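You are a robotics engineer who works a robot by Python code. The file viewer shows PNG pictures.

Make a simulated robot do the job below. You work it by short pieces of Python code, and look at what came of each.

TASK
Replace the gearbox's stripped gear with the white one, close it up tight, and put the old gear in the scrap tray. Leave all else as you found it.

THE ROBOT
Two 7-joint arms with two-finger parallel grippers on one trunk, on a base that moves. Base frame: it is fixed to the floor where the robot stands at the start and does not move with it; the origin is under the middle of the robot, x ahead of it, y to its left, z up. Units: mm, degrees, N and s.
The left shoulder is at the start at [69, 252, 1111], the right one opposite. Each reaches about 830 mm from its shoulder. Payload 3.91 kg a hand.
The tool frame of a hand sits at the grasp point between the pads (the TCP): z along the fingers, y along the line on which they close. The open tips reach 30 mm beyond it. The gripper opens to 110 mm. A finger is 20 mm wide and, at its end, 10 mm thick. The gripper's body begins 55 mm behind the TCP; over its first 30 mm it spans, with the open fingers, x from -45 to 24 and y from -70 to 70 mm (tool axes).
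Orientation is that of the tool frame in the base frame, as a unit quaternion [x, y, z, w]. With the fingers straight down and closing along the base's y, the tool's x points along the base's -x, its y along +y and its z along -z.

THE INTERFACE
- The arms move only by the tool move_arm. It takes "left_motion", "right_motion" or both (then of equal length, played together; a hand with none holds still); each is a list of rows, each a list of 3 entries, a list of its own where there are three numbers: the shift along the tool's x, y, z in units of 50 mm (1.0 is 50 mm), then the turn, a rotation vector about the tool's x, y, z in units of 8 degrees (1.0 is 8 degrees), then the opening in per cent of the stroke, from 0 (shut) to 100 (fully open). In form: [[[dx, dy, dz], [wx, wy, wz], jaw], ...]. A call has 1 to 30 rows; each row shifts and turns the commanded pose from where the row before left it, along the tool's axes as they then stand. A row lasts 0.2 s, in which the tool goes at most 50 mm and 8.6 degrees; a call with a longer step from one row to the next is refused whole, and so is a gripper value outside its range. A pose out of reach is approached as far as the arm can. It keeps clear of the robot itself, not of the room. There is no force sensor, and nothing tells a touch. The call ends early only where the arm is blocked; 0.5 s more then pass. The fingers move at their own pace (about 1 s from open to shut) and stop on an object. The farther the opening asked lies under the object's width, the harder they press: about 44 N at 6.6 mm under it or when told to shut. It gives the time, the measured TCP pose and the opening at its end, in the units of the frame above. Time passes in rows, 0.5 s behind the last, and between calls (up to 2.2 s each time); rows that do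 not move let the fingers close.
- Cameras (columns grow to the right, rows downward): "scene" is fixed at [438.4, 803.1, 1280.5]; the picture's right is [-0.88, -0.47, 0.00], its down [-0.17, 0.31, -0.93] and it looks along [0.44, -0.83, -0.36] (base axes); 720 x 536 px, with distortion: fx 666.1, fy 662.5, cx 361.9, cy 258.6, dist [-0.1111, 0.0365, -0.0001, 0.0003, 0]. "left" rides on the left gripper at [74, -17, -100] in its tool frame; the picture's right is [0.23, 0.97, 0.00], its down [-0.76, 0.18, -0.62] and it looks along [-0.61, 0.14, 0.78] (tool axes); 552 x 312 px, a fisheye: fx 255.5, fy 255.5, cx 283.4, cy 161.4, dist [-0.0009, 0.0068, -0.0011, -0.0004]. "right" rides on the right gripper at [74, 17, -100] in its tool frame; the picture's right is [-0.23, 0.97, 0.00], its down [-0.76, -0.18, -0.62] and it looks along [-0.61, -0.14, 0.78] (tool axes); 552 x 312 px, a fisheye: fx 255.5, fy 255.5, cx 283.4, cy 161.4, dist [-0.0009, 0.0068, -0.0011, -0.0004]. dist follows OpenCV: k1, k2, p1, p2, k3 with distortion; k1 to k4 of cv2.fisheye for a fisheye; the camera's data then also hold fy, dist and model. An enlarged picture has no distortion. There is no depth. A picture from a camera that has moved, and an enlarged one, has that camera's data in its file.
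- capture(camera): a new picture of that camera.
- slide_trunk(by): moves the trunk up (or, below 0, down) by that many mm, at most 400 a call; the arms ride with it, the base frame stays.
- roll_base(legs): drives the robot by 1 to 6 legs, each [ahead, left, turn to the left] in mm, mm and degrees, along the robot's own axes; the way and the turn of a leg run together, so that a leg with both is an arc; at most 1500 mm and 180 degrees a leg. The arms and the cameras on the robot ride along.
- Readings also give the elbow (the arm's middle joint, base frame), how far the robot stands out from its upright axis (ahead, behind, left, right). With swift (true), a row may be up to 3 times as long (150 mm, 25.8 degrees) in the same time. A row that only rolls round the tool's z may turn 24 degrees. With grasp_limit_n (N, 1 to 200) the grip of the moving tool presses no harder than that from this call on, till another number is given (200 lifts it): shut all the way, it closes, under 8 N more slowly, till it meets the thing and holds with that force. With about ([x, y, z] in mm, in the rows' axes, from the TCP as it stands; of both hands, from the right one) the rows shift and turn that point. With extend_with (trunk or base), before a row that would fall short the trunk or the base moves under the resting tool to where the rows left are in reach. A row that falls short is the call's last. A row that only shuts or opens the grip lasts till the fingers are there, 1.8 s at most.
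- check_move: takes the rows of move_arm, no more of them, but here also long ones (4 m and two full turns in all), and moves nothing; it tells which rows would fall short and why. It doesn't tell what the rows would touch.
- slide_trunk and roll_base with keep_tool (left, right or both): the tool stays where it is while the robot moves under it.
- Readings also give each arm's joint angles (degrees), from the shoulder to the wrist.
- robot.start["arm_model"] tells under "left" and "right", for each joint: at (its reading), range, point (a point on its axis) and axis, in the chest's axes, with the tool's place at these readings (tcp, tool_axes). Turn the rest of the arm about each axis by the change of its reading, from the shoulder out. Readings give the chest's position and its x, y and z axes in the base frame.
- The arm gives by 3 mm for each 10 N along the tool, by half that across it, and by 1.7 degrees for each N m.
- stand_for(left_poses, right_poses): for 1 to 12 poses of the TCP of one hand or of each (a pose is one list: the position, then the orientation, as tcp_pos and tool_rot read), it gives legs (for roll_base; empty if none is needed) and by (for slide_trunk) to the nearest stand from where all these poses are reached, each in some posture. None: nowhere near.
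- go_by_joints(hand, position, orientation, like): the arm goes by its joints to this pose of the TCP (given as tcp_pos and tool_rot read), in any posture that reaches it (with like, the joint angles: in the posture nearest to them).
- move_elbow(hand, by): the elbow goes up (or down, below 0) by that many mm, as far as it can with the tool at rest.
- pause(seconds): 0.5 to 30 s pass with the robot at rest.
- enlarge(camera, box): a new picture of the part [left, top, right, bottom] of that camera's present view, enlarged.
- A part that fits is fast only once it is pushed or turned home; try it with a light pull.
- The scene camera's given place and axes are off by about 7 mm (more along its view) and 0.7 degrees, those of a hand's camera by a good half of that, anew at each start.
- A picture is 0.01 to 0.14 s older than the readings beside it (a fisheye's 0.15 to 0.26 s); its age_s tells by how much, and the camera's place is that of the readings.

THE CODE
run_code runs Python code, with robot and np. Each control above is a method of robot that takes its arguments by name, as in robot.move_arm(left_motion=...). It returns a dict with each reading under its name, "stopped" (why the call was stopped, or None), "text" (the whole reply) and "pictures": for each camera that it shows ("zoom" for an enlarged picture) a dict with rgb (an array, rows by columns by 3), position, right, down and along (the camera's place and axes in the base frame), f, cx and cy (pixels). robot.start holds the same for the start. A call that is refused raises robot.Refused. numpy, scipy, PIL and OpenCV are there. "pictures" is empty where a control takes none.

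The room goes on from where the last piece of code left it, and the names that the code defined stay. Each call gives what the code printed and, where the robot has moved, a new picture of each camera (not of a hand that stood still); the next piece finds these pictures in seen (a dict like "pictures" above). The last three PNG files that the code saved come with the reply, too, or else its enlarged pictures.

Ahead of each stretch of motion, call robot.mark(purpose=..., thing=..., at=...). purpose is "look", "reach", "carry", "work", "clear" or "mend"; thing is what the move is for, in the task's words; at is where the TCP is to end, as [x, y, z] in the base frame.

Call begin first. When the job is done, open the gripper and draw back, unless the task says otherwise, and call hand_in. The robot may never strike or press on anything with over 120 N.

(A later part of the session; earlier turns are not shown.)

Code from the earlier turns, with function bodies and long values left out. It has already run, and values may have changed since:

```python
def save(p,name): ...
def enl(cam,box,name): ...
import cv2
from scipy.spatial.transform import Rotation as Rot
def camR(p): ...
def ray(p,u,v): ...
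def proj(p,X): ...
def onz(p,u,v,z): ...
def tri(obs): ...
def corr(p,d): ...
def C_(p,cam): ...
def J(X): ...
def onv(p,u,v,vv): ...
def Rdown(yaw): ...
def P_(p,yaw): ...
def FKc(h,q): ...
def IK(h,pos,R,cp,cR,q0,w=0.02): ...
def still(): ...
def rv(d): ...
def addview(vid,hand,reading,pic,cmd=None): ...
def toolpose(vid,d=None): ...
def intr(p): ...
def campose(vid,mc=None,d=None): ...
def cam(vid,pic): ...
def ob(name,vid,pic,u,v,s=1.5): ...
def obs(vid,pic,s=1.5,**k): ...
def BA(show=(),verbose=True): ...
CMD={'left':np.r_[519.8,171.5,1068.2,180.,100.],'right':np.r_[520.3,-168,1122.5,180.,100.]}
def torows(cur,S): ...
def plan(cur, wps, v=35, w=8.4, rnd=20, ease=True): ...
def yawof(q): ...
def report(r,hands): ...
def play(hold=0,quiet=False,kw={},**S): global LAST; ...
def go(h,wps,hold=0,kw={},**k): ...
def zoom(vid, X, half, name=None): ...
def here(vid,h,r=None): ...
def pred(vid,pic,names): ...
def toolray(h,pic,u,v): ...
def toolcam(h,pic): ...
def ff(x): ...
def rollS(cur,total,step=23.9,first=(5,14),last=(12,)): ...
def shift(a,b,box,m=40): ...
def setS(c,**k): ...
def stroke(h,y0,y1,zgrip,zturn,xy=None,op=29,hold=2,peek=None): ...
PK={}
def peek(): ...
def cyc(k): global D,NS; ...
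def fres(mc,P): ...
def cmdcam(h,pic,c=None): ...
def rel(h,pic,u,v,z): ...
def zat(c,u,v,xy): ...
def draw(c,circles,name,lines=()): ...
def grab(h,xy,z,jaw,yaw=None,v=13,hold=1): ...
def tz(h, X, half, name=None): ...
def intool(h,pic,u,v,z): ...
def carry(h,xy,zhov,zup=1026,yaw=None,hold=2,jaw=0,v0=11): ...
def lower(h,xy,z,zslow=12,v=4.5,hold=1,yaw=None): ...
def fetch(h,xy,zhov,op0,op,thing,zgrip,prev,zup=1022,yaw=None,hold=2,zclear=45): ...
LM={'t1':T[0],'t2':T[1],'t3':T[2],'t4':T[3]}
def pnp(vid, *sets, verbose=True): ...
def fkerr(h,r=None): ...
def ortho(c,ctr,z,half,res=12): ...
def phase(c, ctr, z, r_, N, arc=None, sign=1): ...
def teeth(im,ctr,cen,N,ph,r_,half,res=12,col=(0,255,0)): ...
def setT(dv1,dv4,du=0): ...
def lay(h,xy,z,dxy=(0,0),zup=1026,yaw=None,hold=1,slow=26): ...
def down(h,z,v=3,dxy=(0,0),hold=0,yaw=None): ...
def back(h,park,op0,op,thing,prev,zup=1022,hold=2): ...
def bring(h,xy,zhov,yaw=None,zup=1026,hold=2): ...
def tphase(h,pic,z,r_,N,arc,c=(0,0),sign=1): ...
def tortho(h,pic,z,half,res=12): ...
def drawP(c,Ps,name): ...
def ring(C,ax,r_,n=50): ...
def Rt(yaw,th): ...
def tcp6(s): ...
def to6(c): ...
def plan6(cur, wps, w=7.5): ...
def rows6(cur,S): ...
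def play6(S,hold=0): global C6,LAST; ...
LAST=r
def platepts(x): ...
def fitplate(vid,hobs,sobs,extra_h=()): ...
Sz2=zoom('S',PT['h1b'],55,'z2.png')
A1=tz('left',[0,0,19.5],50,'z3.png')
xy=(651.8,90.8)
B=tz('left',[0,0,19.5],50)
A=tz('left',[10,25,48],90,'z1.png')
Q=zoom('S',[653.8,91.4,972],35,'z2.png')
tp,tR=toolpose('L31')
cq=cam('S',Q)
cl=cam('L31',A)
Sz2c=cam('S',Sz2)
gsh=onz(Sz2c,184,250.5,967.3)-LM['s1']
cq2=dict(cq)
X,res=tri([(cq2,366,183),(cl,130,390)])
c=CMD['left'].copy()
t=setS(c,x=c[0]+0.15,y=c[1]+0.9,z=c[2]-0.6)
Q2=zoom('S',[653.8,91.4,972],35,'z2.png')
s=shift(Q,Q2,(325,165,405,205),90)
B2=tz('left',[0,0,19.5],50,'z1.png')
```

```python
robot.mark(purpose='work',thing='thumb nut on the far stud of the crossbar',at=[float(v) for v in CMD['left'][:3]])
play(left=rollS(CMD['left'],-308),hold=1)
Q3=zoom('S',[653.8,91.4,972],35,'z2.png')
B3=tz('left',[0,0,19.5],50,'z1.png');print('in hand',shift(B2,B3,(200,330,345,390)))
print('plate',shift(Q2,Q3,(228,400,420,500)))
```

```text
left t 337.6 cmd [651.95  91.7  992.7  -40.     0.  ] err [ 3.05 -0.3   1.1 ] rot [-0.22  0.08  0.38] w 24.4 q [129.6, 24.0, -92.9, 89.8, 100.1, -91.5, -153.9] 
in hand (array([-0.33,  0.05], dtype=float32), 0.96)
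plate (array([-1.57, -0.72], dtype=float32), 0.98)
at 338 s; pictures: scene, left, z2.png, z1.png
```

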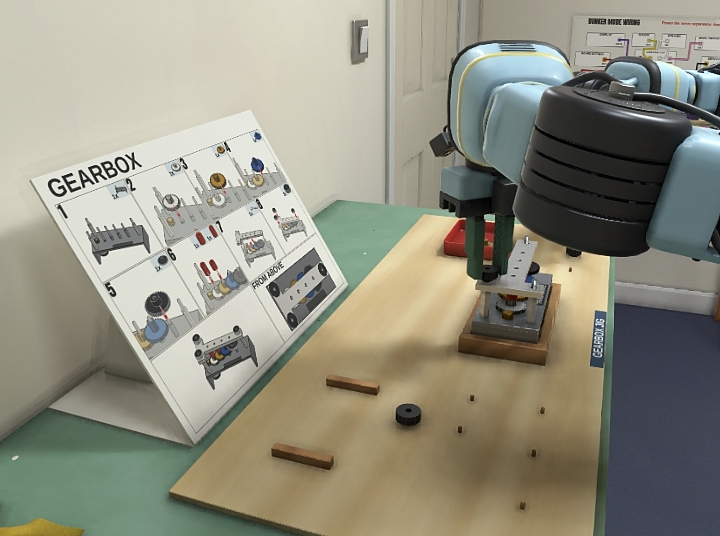

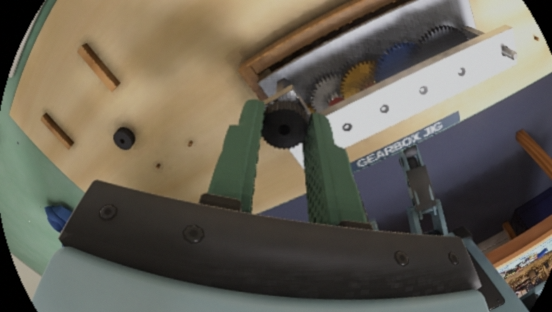

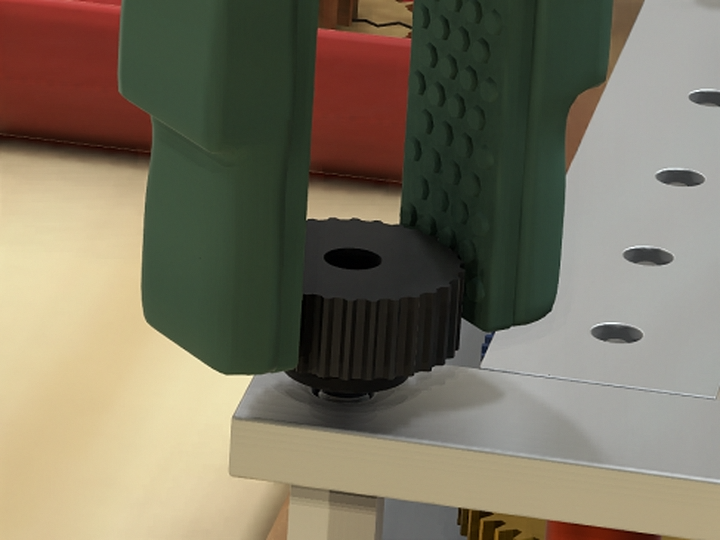

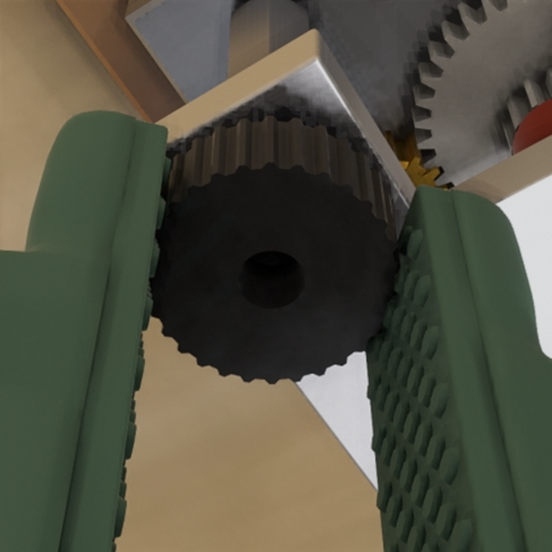

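```python
TURN=308
for k in (1,2,3):
    z0=993.2-0.856*k
    stroke('left',268,-40,z0,z0-0.6,xy=(651.6,91.6),hold=0);TURN+=308
    Qk=zoom('S',[653.8,91.4,972],35,'z2.png')
    a=shift(Q3,Qk,(318,240,390,278));b=shift(Q3,Qk,(228,410,420,500));print(TURN,'sunk',round((a[0][1]-b[0][1])/7.9+0.856,2),'exp',round(TURN/360,2),a,b)
B3=tz('left',[0,0,19.5],50,'z1.png')
```

```text
left t 345.5 cmd [651.6   91.6  991.74 -40.     0.  ] err [ 2.4  -0.8   0.96] rot [-0.25 -0.03  0.01] w 24.4 q [130.7, 24.1, -93.5, 90.2, 100.7, -91.0, -154.1] 
616 sunk 1.71 exp 1.71 (array([3.13, 7.69], dtype=float32), 0.99) (array([3.9 , 0.96], dtype=float32), 0.99)
left t 353.2 cmd [651.6   91.6  990.89 -40.     0.  ] err [2.3  1.5  1.11] rot [-0.11  0.04  0.12] w 24.1 q [129.7, 24.1, -92.8, 90.2, 99.9, -91.5, -153.9] 
924 sunk 2.56 exp 2.57 (array([ 2.62, 14.47], dtype=float32), 0.98) (array([4.07, 1.  ], dtype=float32), 0.99)
left t 361.0 cmd [651.6   91.6  990.03 -40.     0.  ] err [3.2  0.   0.27] rot [-0.04 -0.11 -0.13] w 23.7 q [129.5, 24.2, -93.1, 90.5, 99.6, -91.1, -153.9] 
1232 sunk 3.41 exp 3.42 (array([ 2.48, 21.07], dtype=float32), 0.99) (array([4.23, 0.89], dtype=float32), 0.98)
at 361 s; pictures: scene, left, z2.png, z1.png
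```

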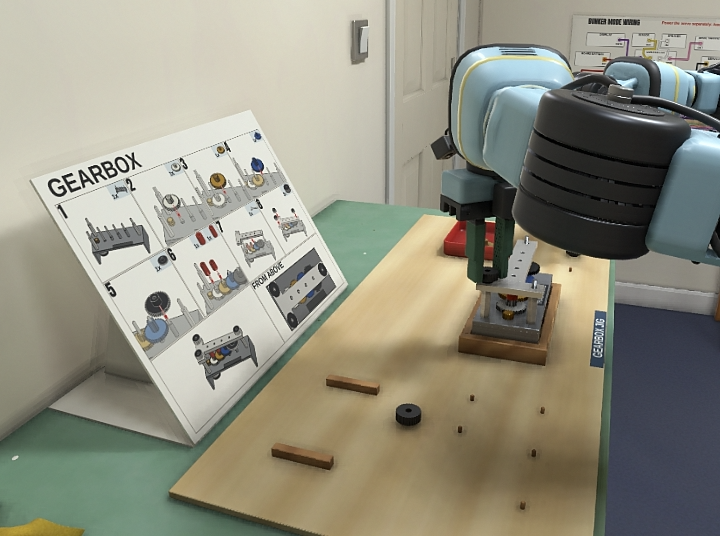

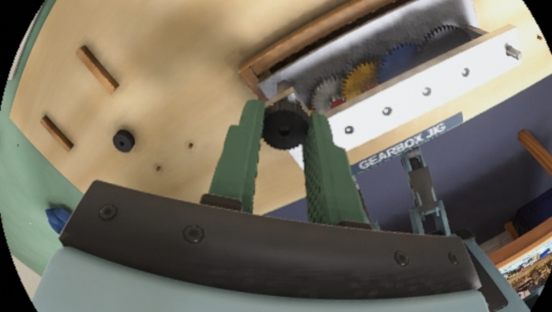

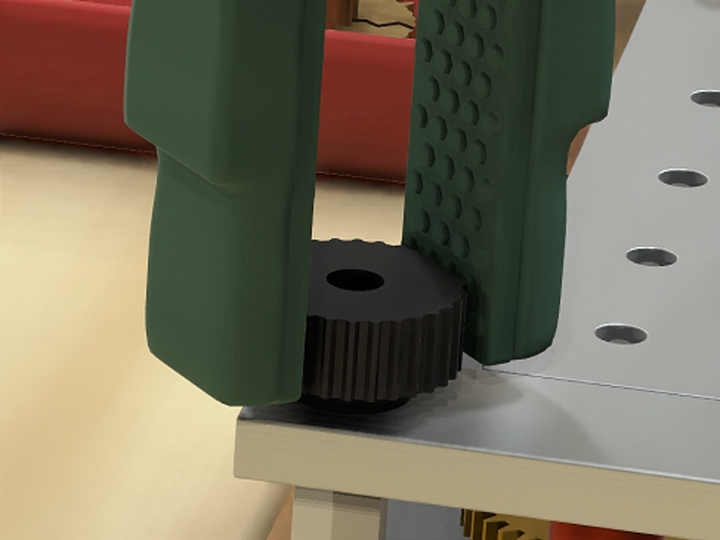

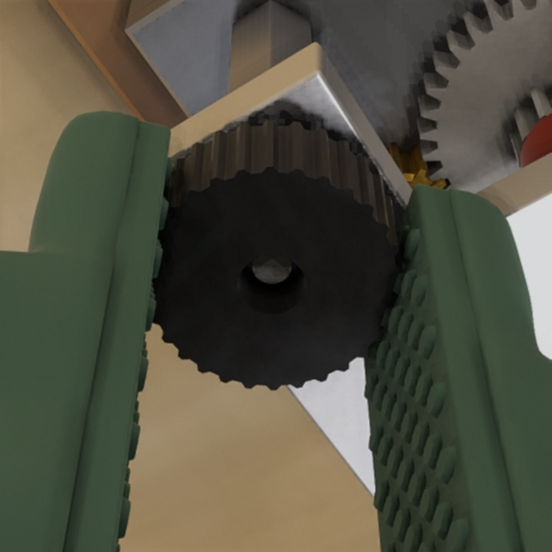

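```python
def yawerr(h,r=None):
    r=LAST if r is None else r
    return float(np.degrees(Rot.from_matrix(Rot.from_quat(r[h+'_tool_rot']).as_matrix()@Rdown(CMD[h][3]).T).as_rotvec())[2])
def knurl(h,pic,c=(0,0),z=19.8):
    best=max(((tphase(h,pic,z,12.7,N,(125,235),c,-1),N) for N in (30,32,34,36)),key=lambda a:a[0][1]);return best
z0=993.2-0.856*4
stroke('left',268,108,z0,z0-0.4,xy=(651.6,91.6),hold=1,peek=lambda:PK.update(K=tz('left',[0,0,19.5],50,'z3.png')));TURN+=160
K1=tz('left',[0,0,19.5],50,'z1.png');print(TURN,yawerr('left'),knurl('left',PK['K']),knurl('left',K1),shift(PK['K'],K1,(200,330,345,390)))
Qk=zoom('S',[653.8,91.4,972],35,'z2.png')
a=shift(Q3,Qk,(318,240,390,278));b=shift(Q3,Qk,(228,410,420,500));print(TURN,'sunk',round((a[0][1]-b[0][1])/7.9+0.856,2),'exp',round(TURN/360,2),a,b)
```

```text
left t 367.5 cmd [651.6   91.6  989.38 108.     0.  ] err [ 3.    0.6  -0.38] rot [0.   0.   0.14] w 23.9 q [136.1, 23.4, -102.3, 90.5, 105.7, -84.8, -7.1] 
1392 0.13896213374270305 ((5.36, 0.62), 32) ((5.32, 0.61), 32) (array([-0.28,  0.08], dtype=float32), 0.92)
1392 sunk 3.86 exp 3.87 (array([ 2.97, 24.27], dtype=float32), 0.98) (array([5.39, 0.51], dtype=float32), 0.97)
at 367 s; pictures: scene, left, z3.png, z1.png, z2.png
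```

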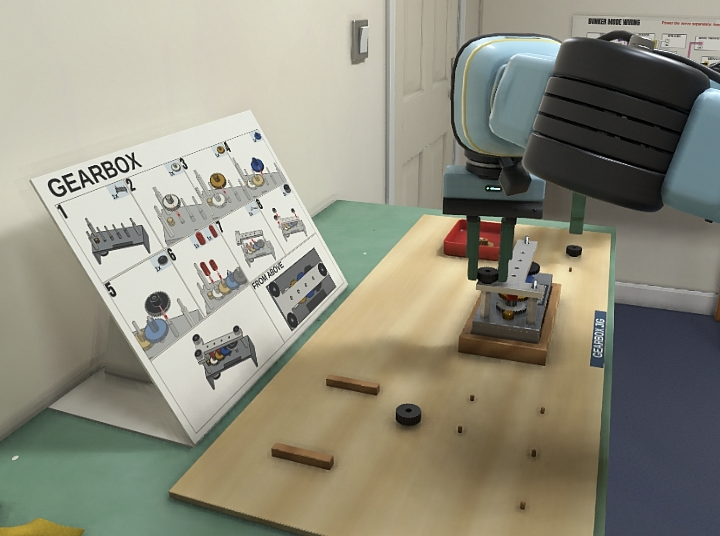

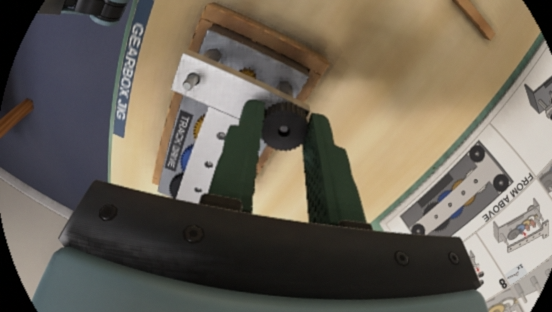

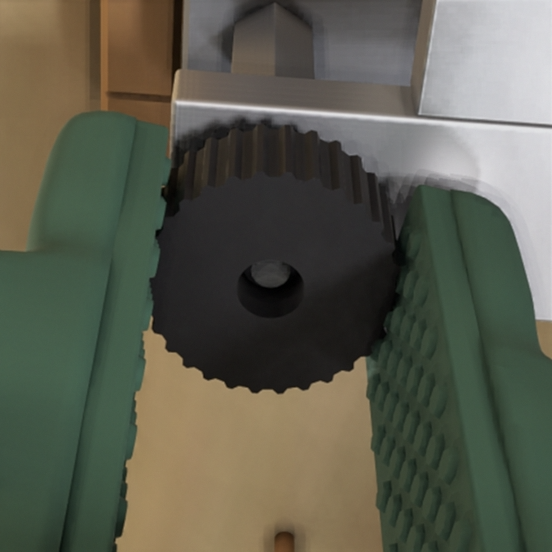

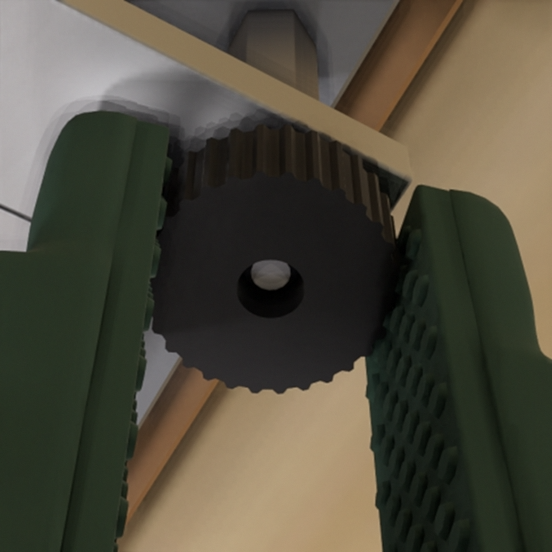

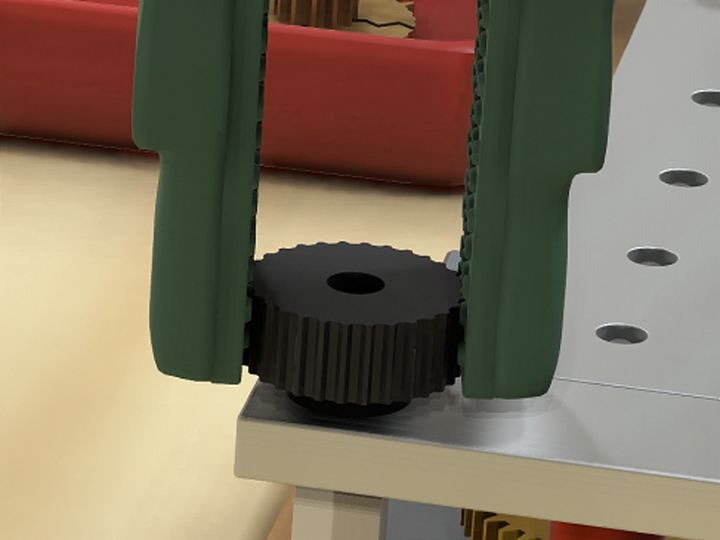

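```python
robot.mark(purpose="work",thing="thumb nut 1: tighten",at=[653.8,91.4,990])
def sunk1(Q): return (shift(Q3,Q,(318,240,390,278))[0][1]-shift(Q3,Q,(228,410,420,500))[0][1])/7.9+0.856
def tstep(h,deg,dz=None,n=None):
    c=CMD[h];n=n or int(np.ceil(abs(deg)/8));dz=-abs(deg)/360 if dz is None else dz
    S=[setS(c,yaw=c[3]-deg*(i+1)/n,z=c[2]+dz*(i+1)/n) for i in range(n)]
    return play(hold=1,quiet=True,**{h:S})
r=tstep('left',40);TURN+=40
print(r['text'][:600]);print('yawerr',yawerr('left'))
Kk=tz('left',[0,0,19.5],50,'k.png');print(knurl('left',Kk))
Qk=zoom('S',[653.8,91.4,972],35,'q.png');print(sunk1(Qk),TURN)
```

```text
t: 368.8
left_tcp_pos: [654.9, 92.2, 988.9]
left_tool_rot: [0.829, 0.559, 0.001, -0.001]
left_grip_width: 23.9
left_joint angles: [135.1, 23.6, -99.7, 90.4, 104.5, -86.8, -46.8]
left_elbow: [497.2, 359.9, 1188.8]
right_tcp_pos: [617.0, -274.5, 948.3]
right_tool_rot: [-0.086, 0.996, 0.001, -0.002]
right_grip_width: 37.3
right_joint angles: [125.0, 53.9, -92.3, 107.5, -85.7, 91.3, -136.4]
right_elbow: [409.2, -503.6, 1129.4]
left joints allow a turn about the tool's z of: [120.0, -240.0]
trunk travel left (down, up): [-375.0, 139.0]
robot x, y, heading: [123.8, -3.2, -0.2]
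stands out: [592.0, 30
yawerr -0.015920565094841035
((6.16, 0.52), 32)
3.9381633 1432
at 369 s; pictures: scene, left, k.png, q.png
```

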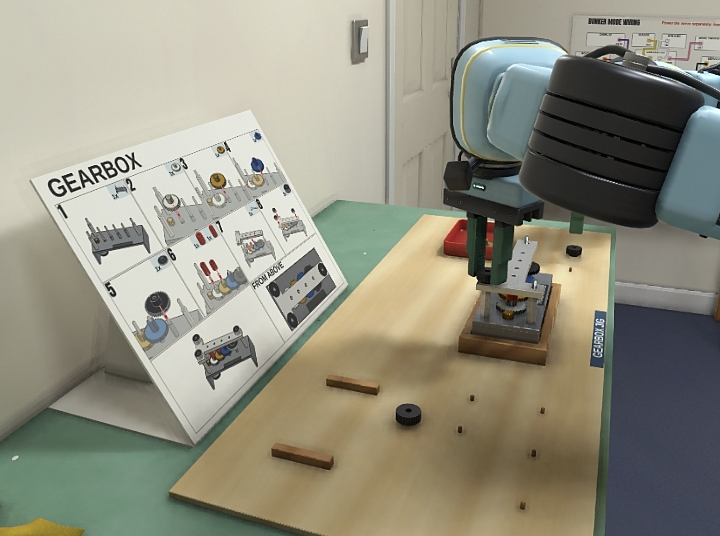

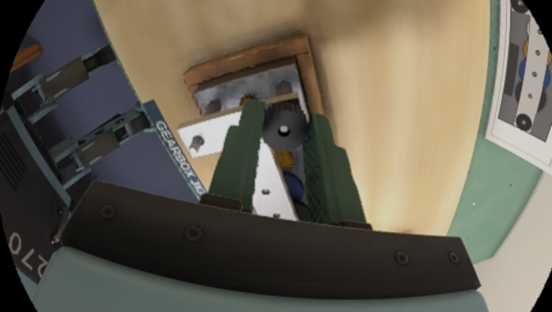

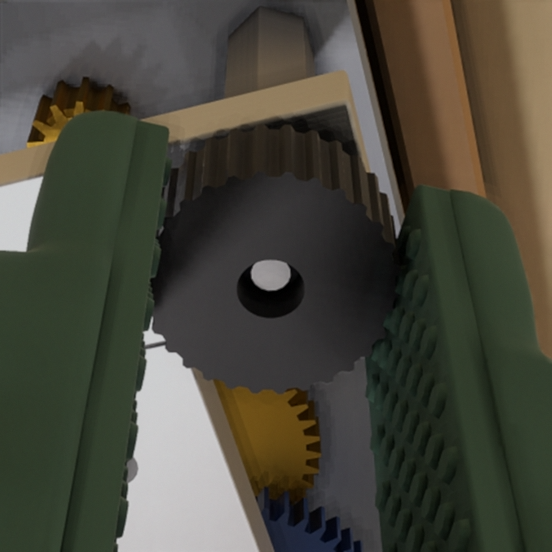

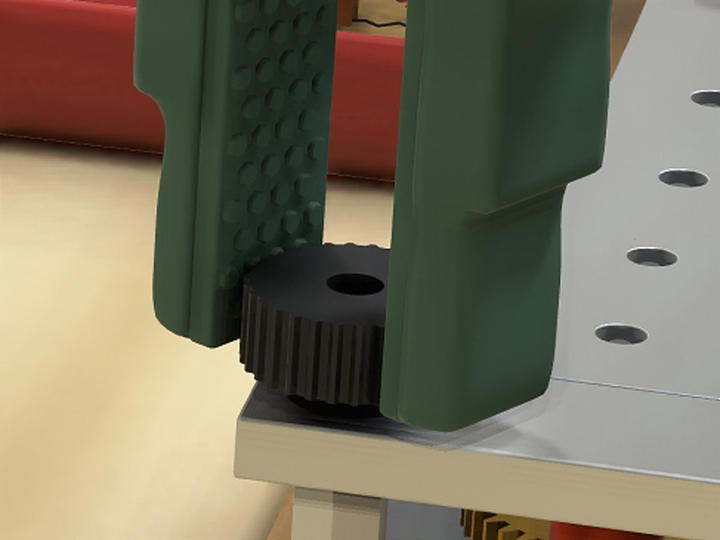

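```python
Kp=Kk;Qp=Qk
r=tstep('left',24);TURN+=24
print(r['left_tcp_pos'],r['left_grip_width'],'yawerr',yawerr('left'))
Kk=tz('left',[0,0,19.5],50,'k.png');print(knurl('left',Kk))
Qk=zoom('S',[653.8,91.4,972],35,'q.png');print(sunk1(Qk),TURN)
```

```text
[655.8, 91.8, 990.1] 23.9 yawerr 0.4112863913737688
((4.11, 0.56), 30)
-3.093756863750989 1456
at 370 s; pictures: scene, left, k.png, q.png
```

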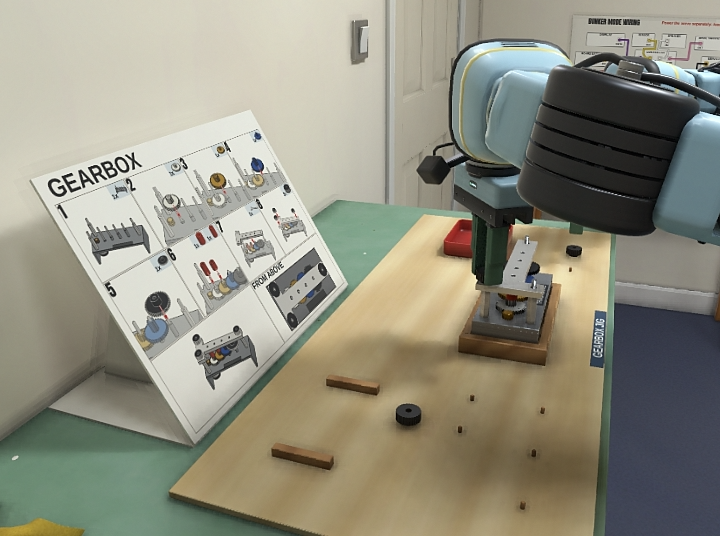

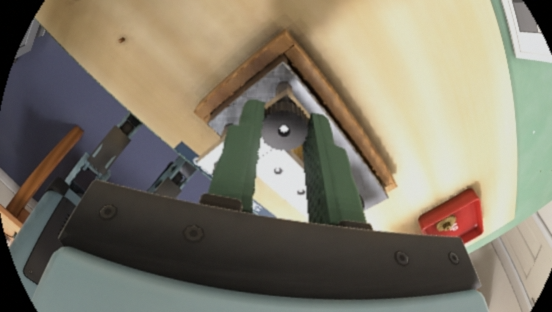

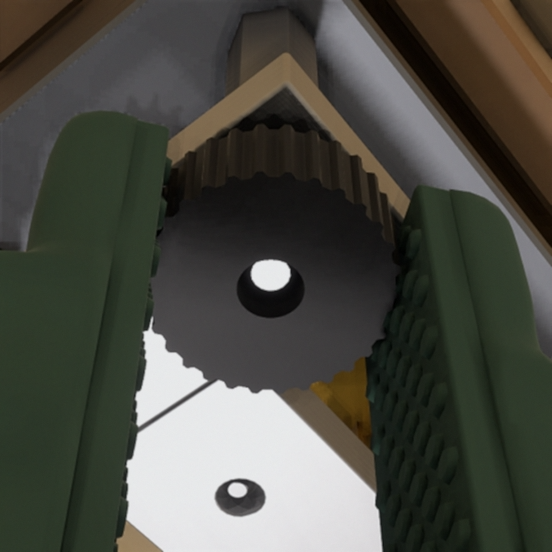

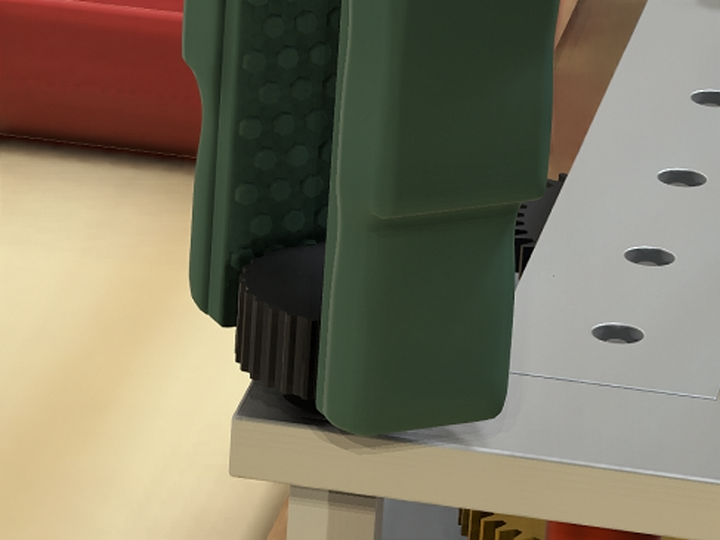

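```python
for nm,K in (('K1',K1),('Kp',Kp),('Kk',Kk)):
    print(nm,[ (N,tphase('left',K,19.8,12.7,N,(125,235),(0,0),-1)) for N in (28,30,32,34,36)],[ (N,tphase('left',K,19.8,12.7,N,(-40,40),(0,0),-1)) for N in (30,32)])
print(shift(Qp,Qk,(228,410,420,500)),shift(Q3,Qk,(228,410,420,500)),shift(Qp,Qk,(560,240,700,360)))
from PIL import Image
ims=[np.asarray(K['rgb'])[100:420,130:420].astype(float) for K in (K1,Kp,Kk)]
ims=[np.clip((i/255)**0.6*255,0,255).astype(np.uint8) for i in ims]
Image.fromarray(cv2.resize(np.hstack(ims),None,fx=1.6,fy=1.6)).save('c.png')
```

```text
K1 [(28, (12.16, 0.48)), (30, (7.31, 0.37)), (32, (5.32, 0.61)), (34, (1.78, 0.28)), (36, (10.0, 0.51))] [(30, (0.45, 0.47)), (32, (1.0, 0.39))]
Kp [(28, (0.94, 0.55)), (30, (4.34, 0.45)), (32, (6.16, 0.52)), (34, (8.86, 0.46)), (36, (0.03, 0.47))] [(30, (0.05, 0.44)), (32, (0.83, 0.32))]
Kk [(28, (1.59, 0.4)), (30, (4.11, 0.56)), (32, (6.13, 0.56)), (34, (7.8, 0.46)), (36, (0.21, 0.33))] [(30, (0.17, 0.38)), (32, (0.76, 0.37))]
(array([-4.9 , -0.52], dtype=float32), 0.93) (array([-0.27,  0.46], dtype=float32), 0.91) (array([-2.94, -0.4 ], dtype=float32), 0.97)
at 370 s; pictures: c.png
```

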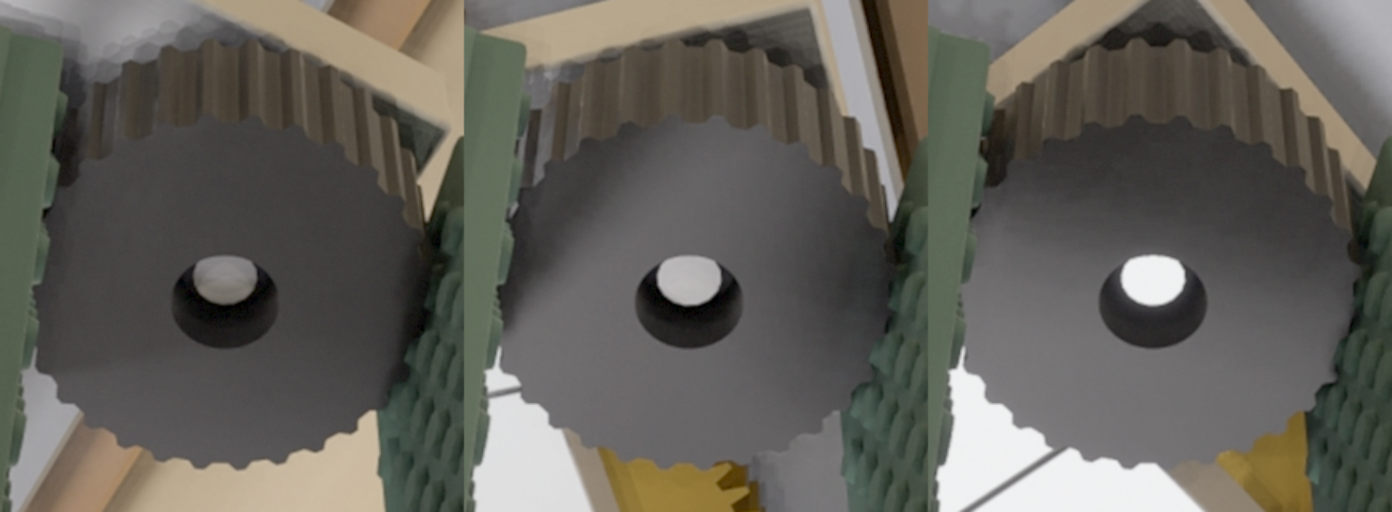

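```python
Kp2=Kk;Qp2=Qk
r=tstep('left',15,dz=0);TURN+=15
print(r['left_tcp_pos'],r['left_grip_width'],'yawerr',yawerr('left'),r['left_joint angles'] if 'left_joint angles' in r else '')
Kk=tz('left',[0,0,19.5],50,'k.png');print(tphase('left',Kk,19.8,12.7,32,(125,235),(0,0),-1))
Qk=zoom('S',[653.8,91.4,972],35,'q.png');print(TURN,shift(Qp2,Qk,(560,240,700,360)),shift(Qp2,Qk,(228,440,420,500)))
```

```text
[655.4, 91.8, 990.1] 23.9 yawerr 1.128466383730878 [131.7, 23.9, -96.1, 90.4, 101.5, -89.1, -84.2]
(5.77, 0.62)
1471 (array([2.44, 0.94], dtype=float32), 0.99) (array([1.73, 0.94], dtype=float32), 0.95)
at 371 s; pictures: scene, left, k.png, q.png
```

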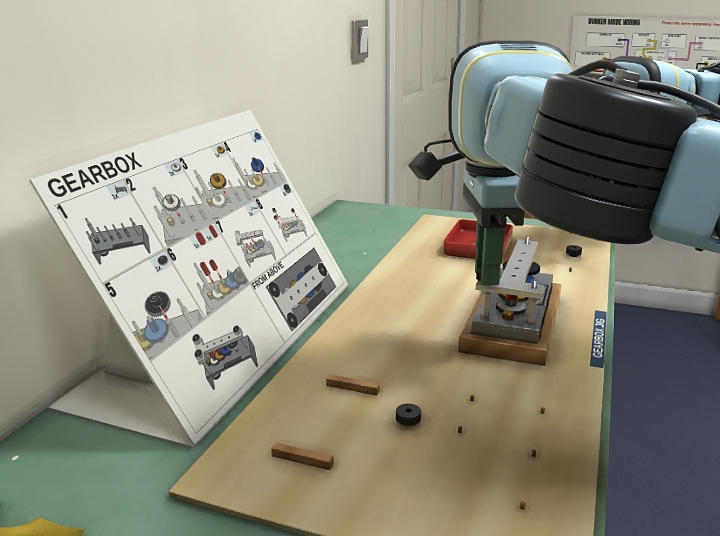

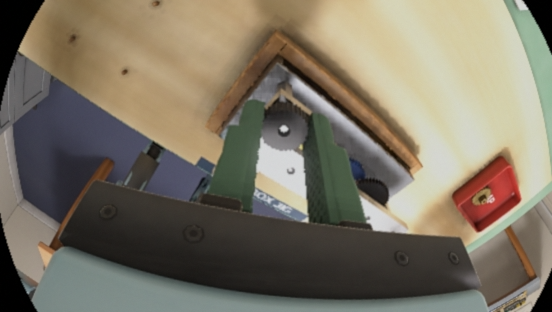

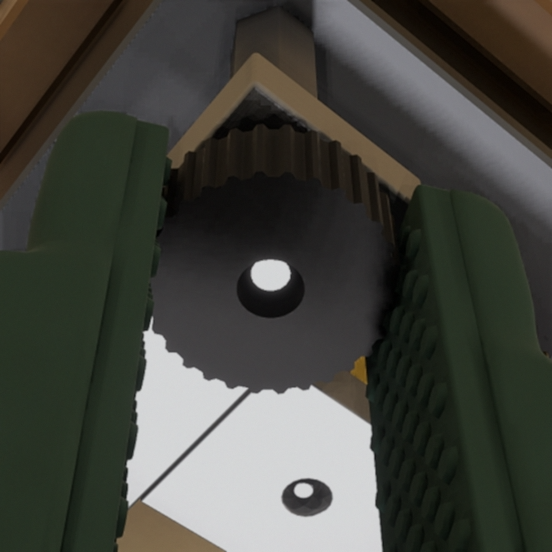

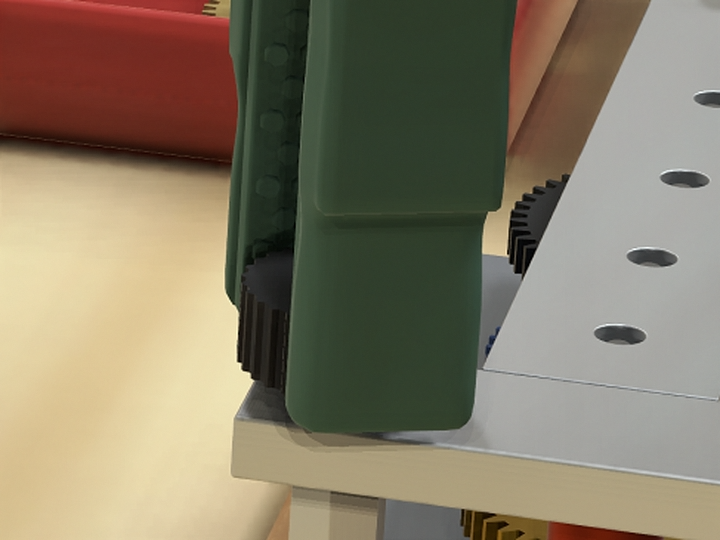

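```python
Kp3=Kk;Qp3=Qk
r=tstep('left',6,dz=0);TURN+=6
print(r['left_tcp_pos'],r['left_grip_width'],'yawerr',yawerr('left'))
Kk=tz('left',[0,0,19.5],50,'k.png');print(tphase('left',Kk,19.8,12.7,32,(125,235),(0,0),-1))
Qk=zoom('S',[653.8,91.4,972],35);print(TURN,shift(Qp3,Qk,(560,240,700,360)),shift(Qp3,Qk,(228,440,420,500)))
ims=[np.asarray(K['rgb'])[100:420,130:420].astype(float) for K in (Kp2,Kp3,Kk)]
ims=[np.clip((i/255)**0.6*255,0,255).astype(np.uint8) for i in ims]
Image.fromarray(cv2.resize(np.hstack(ims),None,fx=1.6,fy=1.6)).save('c.png')
```

```text
[655.9, 91.6, 990.2] 23.9 yawerr 1.0134159430273229
(3.42, 0.57)
1477 (array([-3.36, -0.77], dtype=float32), 0.99) (array([-4.28, -1.2 ], dtype=float32), 0.97)
at 371 s; pictures: scene, left, k.png, c.png
```

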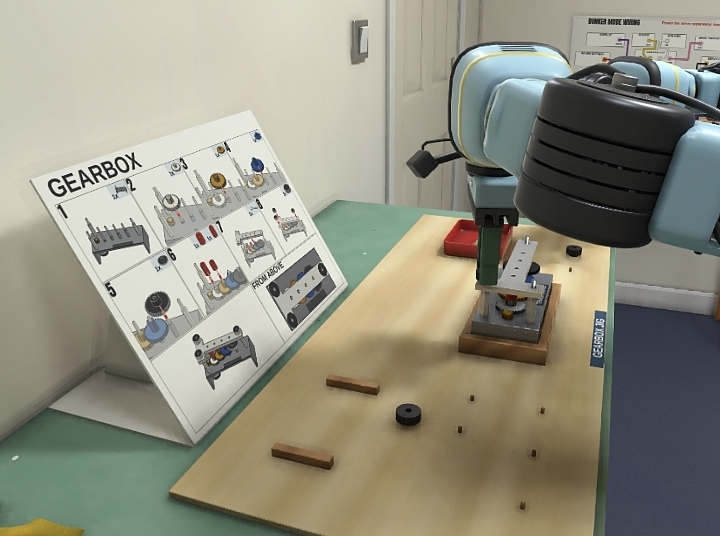

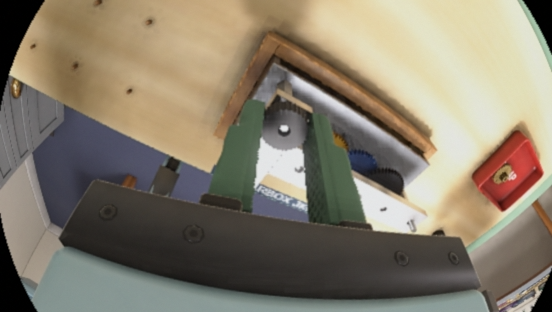

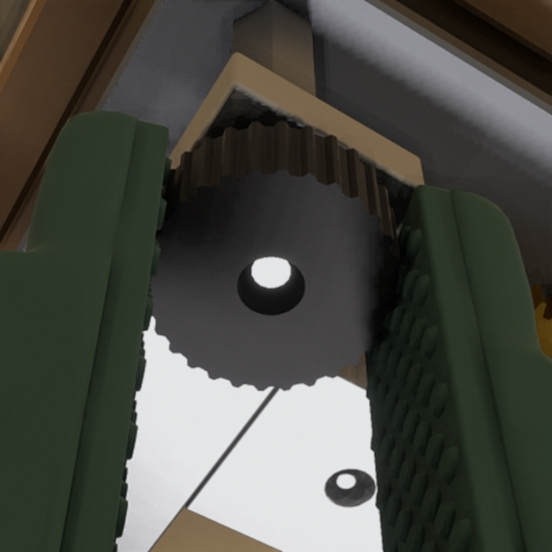

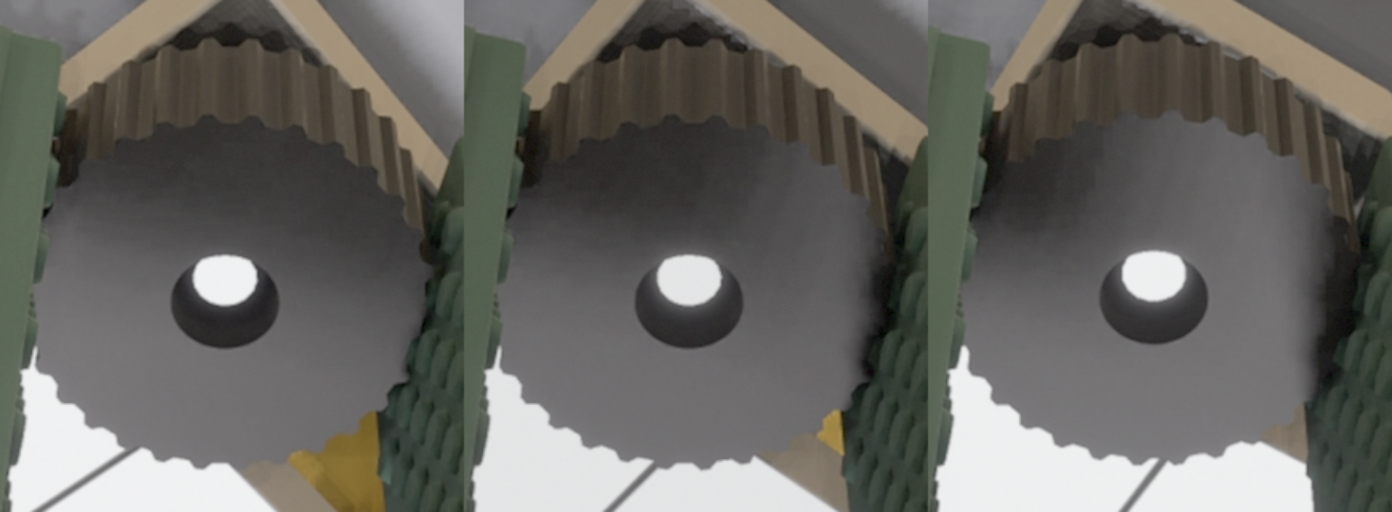

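```python
Kp4=Kk;Qp4=Qk
r=tstep('left',7,dz=0);TURN+=7
print(r['left_tcp_pos'],r['left_grip_width'],'yawerr',yawerr('left'))
Kk=tz('left',[0,0,19.5],50,'k.png');print(tphase('left',Kk,19.8,12.7,32,(125,235),(0,0),-1))
Qk=zoom('S',[653.8,91.4,972],35);print(TURN,shift(Qp4,Qk,(560,240,700,360)),shift(Qp4,Qk,(228,440,420,500)))
ims=[np.asarray(K['rgb'])[100:420,130:420].astype(float) for K in (Kp3,Kp4,Kk)]
ims=[np.clip((i/255)**0.6*255,0,255).astype(np.uint8) for i in ims]
Image.fromarray(cv2.resize(np.hstack(ims),None,fx=1.6,fy=1.6)).save('c.png')
```

```text
[655.3, 91.6, 990.2] 23.6 yawerr 0.9085210196888639
(10.69, 0.27)
1484 (array([-0.07,  0.6 ], dtype=float32), 0.98) (array([0.58, 0.87], dtype=float32), 0.97)
at 372 s; pictures: scene, left, k.png, c.png
```

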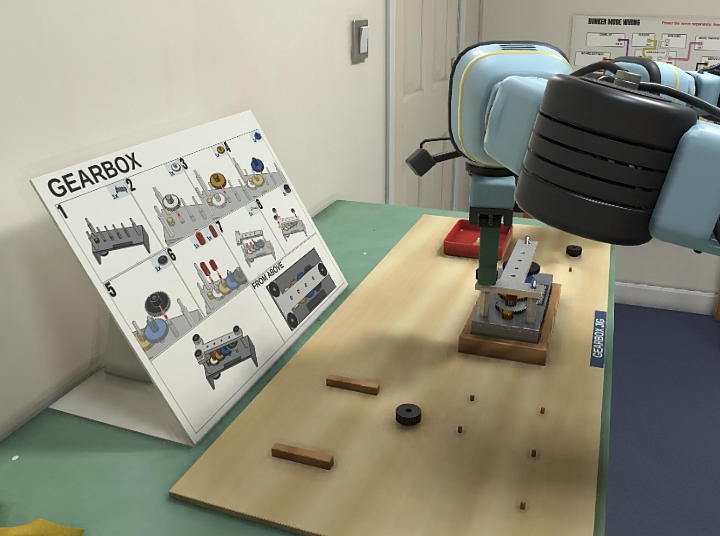

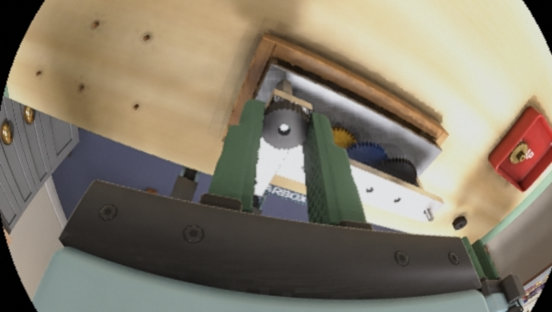

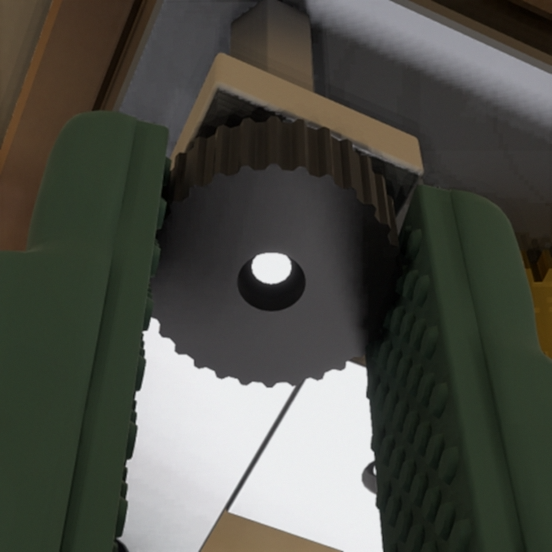

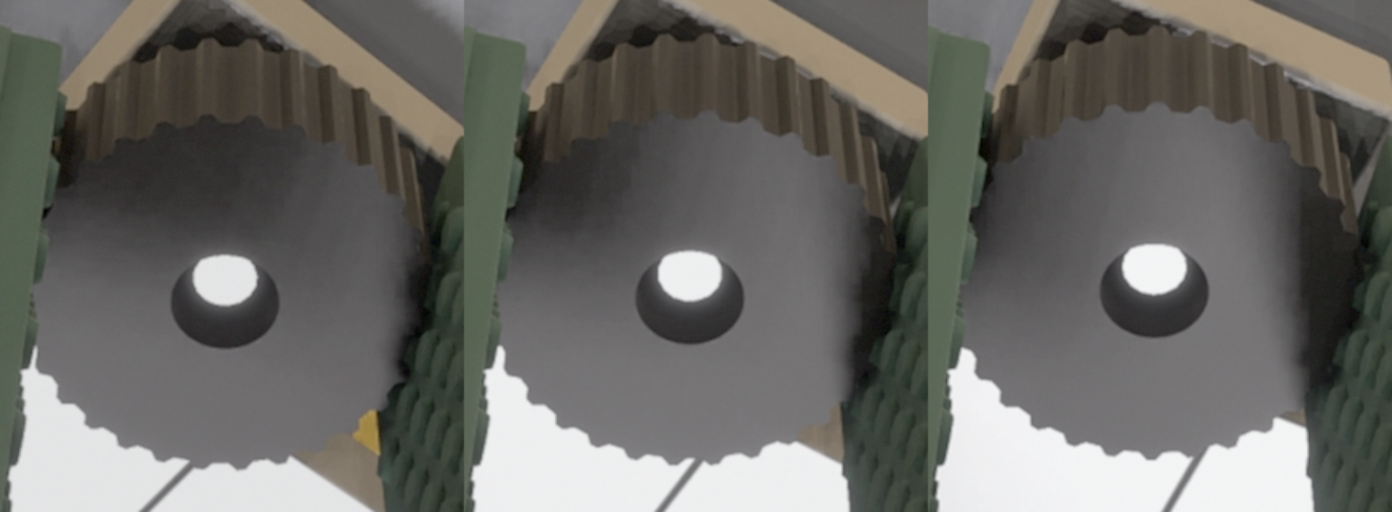

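```python
def rect(h,pic,z,half=20,s=15,c=(0,0)):
    C=dict(toolcam(h,pic));n=int(2*half*s)
    g=(np.arange(n)-n/2+0.5)/s
    Y,X=np.meshgrid(g,-g)
    P=np.stack([X+c[0],Y+c[1],np.full_like(X,z)],-1).reshape(-1,3)
    d=P-np.array(C['position']);zz=d@np.array(C['along'])
    u=C['f']*(d@np.array(C['right']))/zz+C['cx'];v=C['f']*(d@np.array(C['down']))/zz+C['cy']
    return cv2.remap(np.asarray(pic['rgb']).astype(np.uint8),u.reshape(n,n).astype(np.float32),v.reshape(n,n).astype(np.float32),cv2.INTER_CUBIC)
ims=[rect('left',K,19.8,16,11) for K in (Kp2,Kp3,Kp4,Kk)]
ims=[np.clip((i/255)**0.6*255,0,255).astype(np.uint8) for i in ims]
Image.fromarray(np.hstack(ims)).save('c.png')
```

```text
at 372 s; pictures: c.png
```

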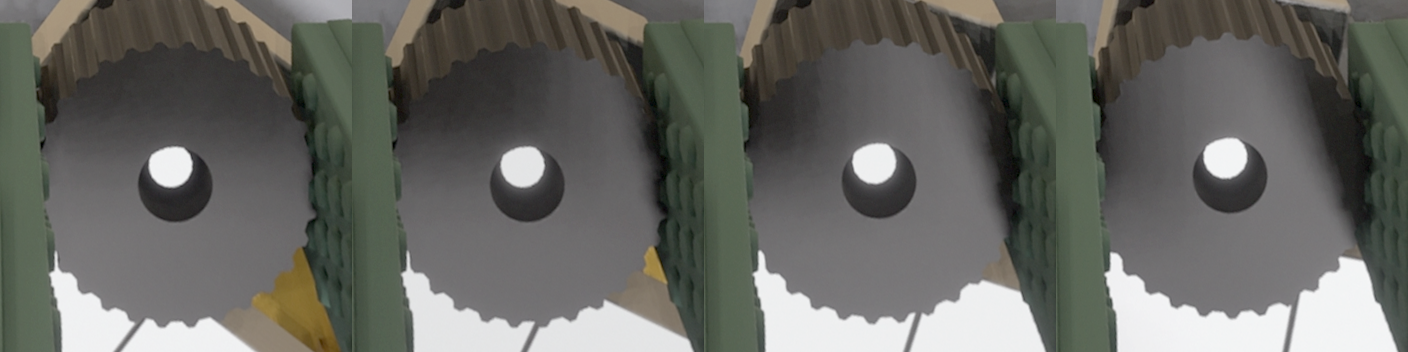

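```python
cs=[(175,184),(175,184),(175,180.5),(174,176)]
for K,(u,v),T in zip((Kp2,Kp3,Kp4,Kk),cs,(1456,1471,1477,1484)):
    c=((176-v)/11,(u-176)/11)
    print(T,np.round(c,2),[(r_,tphase('left',K,19.8,r_,32,(165,232),c,-1)) for r_ in (12.3,12.6,12.9)],[(r_,tphase('left',K,19.8,r_,32,(-35,35),c,1)) for r_ in (12.3,12.6)])
```

```text
1456 [-0.73 -0.09] [(12.3, (6.0, 0.51)), (12.6, (5.9, 0.52)), (12.9, (5.77, 0.49))] [(12.3, (10.72, 0.49)), (12.6, (10.19, 0.42))]
1471 [-0.73 -0.09] [(12.3, (6.17, 0.58)), (12.6, (6.26, 0.59)), (12.9, (6.45, 0.57))] [(12.3, (9.04, 0.5)), (12.6, (8.44, 0.49))]
1477 [-0.41 -0.09] [(12.3, (3.92, 0.59)), (12.6, (3.98, 0.57)), (12.9, (4.07, 0.55))] [(12.3, (3.76, 0.46)), (12.6, (4.15, 0.45))]
1484 [ 0.   -0.18] [(12.3, (0.26, 0.53)), (12.6, (0.28, 0.52)), (12.9, (0.29, 0.52))] [(12.3, (9.72, 0.37)), (12.6, (10.09, 0.39))]
at 372 s; pictures: none, as the robot has not moved
```

```python
def holec(h,K):
    im=rect(h,K,19.8,8,20).astype(np.float32).sum(2)
    # fit circle of the hole's rim (r 3.35) on the lower (dark) side
    best=None;a=np.radians(np.arange(110,251,5))
    for dx in np.arange(-3,3,0.1):
        for dy in np.arange(-1.5,1.5,0.1):
            def s(r_):
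                u=160+20*(dy+r_*np.sin(a));v=160-20*(dx+r_*np.cos(a))
                return cv2.remap(im,u[None].astype(np.float32),v[None].astype(np.float32),cv2.INTER_LINEAR).mean()
            sc=s(3.6)-s(3.1)
            if best is None or sc>best[0]: best=(sc,dx,dy)
    return round(best[1],2),round(best[2],2)
def kph(h,K):
    c=holec(h,K);return c,tphase(h,K,19.8,12.6,32,(165,232),c,-1)
print([kph('left',K) for K in (Kp3,Kp4,Kk)])
KS=[Kk]
for i in range(2):
    c=CMD['left'];r=play(hold=1,quiet=True,left=[setS(c,yaw=c[3]-7.5,x=c[0]+0.4)]);TURN+=7.5
    Kk=tz('left',[0,0,19.5],50);KS.append(Kk)
    print(TURN,r['left_tcp_pos'],r['left_grip_width'],round(yawerr('left'),2),kph('left',Kk))
ims=[rect('left',K,19.8,16,12) for K in KS]
ims=[np.clip((i/255)**0.6*255,0,255).astype(np.uint8) for i in ims]
Image.fromarray(np.hstack(ims)).save('c.png')
```

```text
[((np.float64(-0.8), np.float64(0.0)), (6.74, 0.58)), ((np.float64(-0.5), np.float64(-0.1)), (4.07, 0.55)), ((np.float64(0.0), np.float64(-0.1)), (0.65, 0.53))]
1491.5 [654.0, 91.4, 988.8] 24.1 1.02 ((np.float64(0.4), np.float64(-0.1)), (4.21, 0.53))
1499.0 [654.2, 91.5, 988.9] 24.1 0.83 ((np.float64(0.5), np.float64(-0.1)), (9.86, 0.52))
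at 373 s; pictures: scene, left, c.png
```

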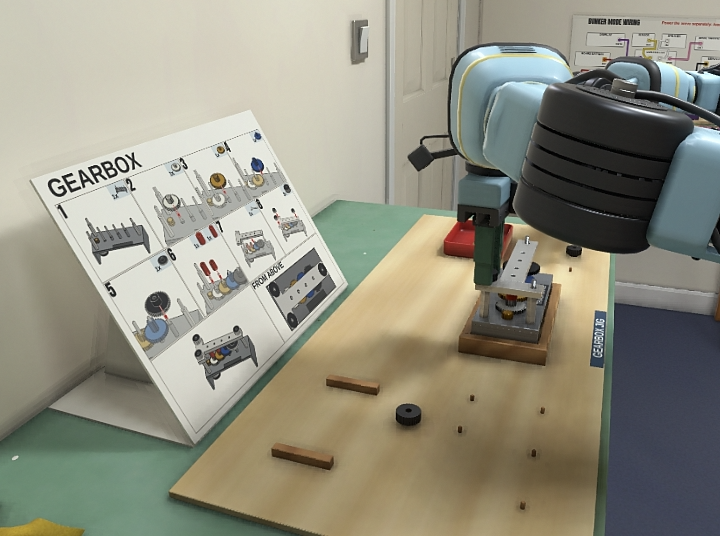

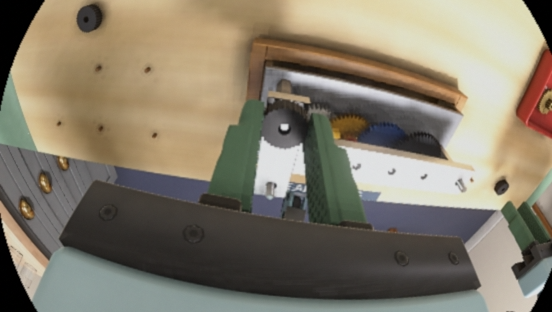

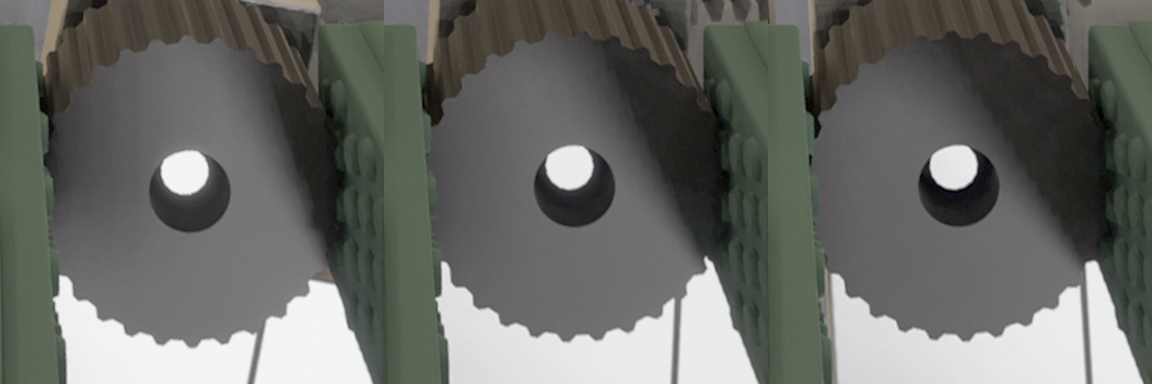

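```python
robot.mark(purpose="clear",thing="thumb nut 1",at=[654,92,1022])
c=CMD['left'].copy()
play(quiet=True,left=[setS(c,jaw=34)])
robot.mark(purpose="reach",thing="thumb nut 2",at=[669.7,282.5,904])
N2=np.array([669.67-1.6,282.5-0.3,904.2-0.6])
r=go('left',[[c[0],c[1],1020,c[3]+4,34,120,12],[662,200,1012,80,34,220,40],[N2[0],N2[1],960,128,34,200,15],[N2[0],N2[1],925,128,34,120,0]])
p=here('L32','left')
Kk=tz('left',[0,0,40.5],50,'k.png')
print(proj(toolcam('left',Kk),[0,0,40.5]))
Qk=zoom('S',[653.8,91.4,972],35,'q.png')
```

```text
left t 377.5 cmd [668.07 282.2  925.   128.    34.  ] err [ 1.23 -0.1   0.7 ] rot [0.  0.  0.3] w 37.6 q [133.3, 47.2, -109.0, 94.6, 99.0, -80.9, -6.7] 
[272.81 291.02]
at 377 s; pictures: scene, left, k.png, q.png
```

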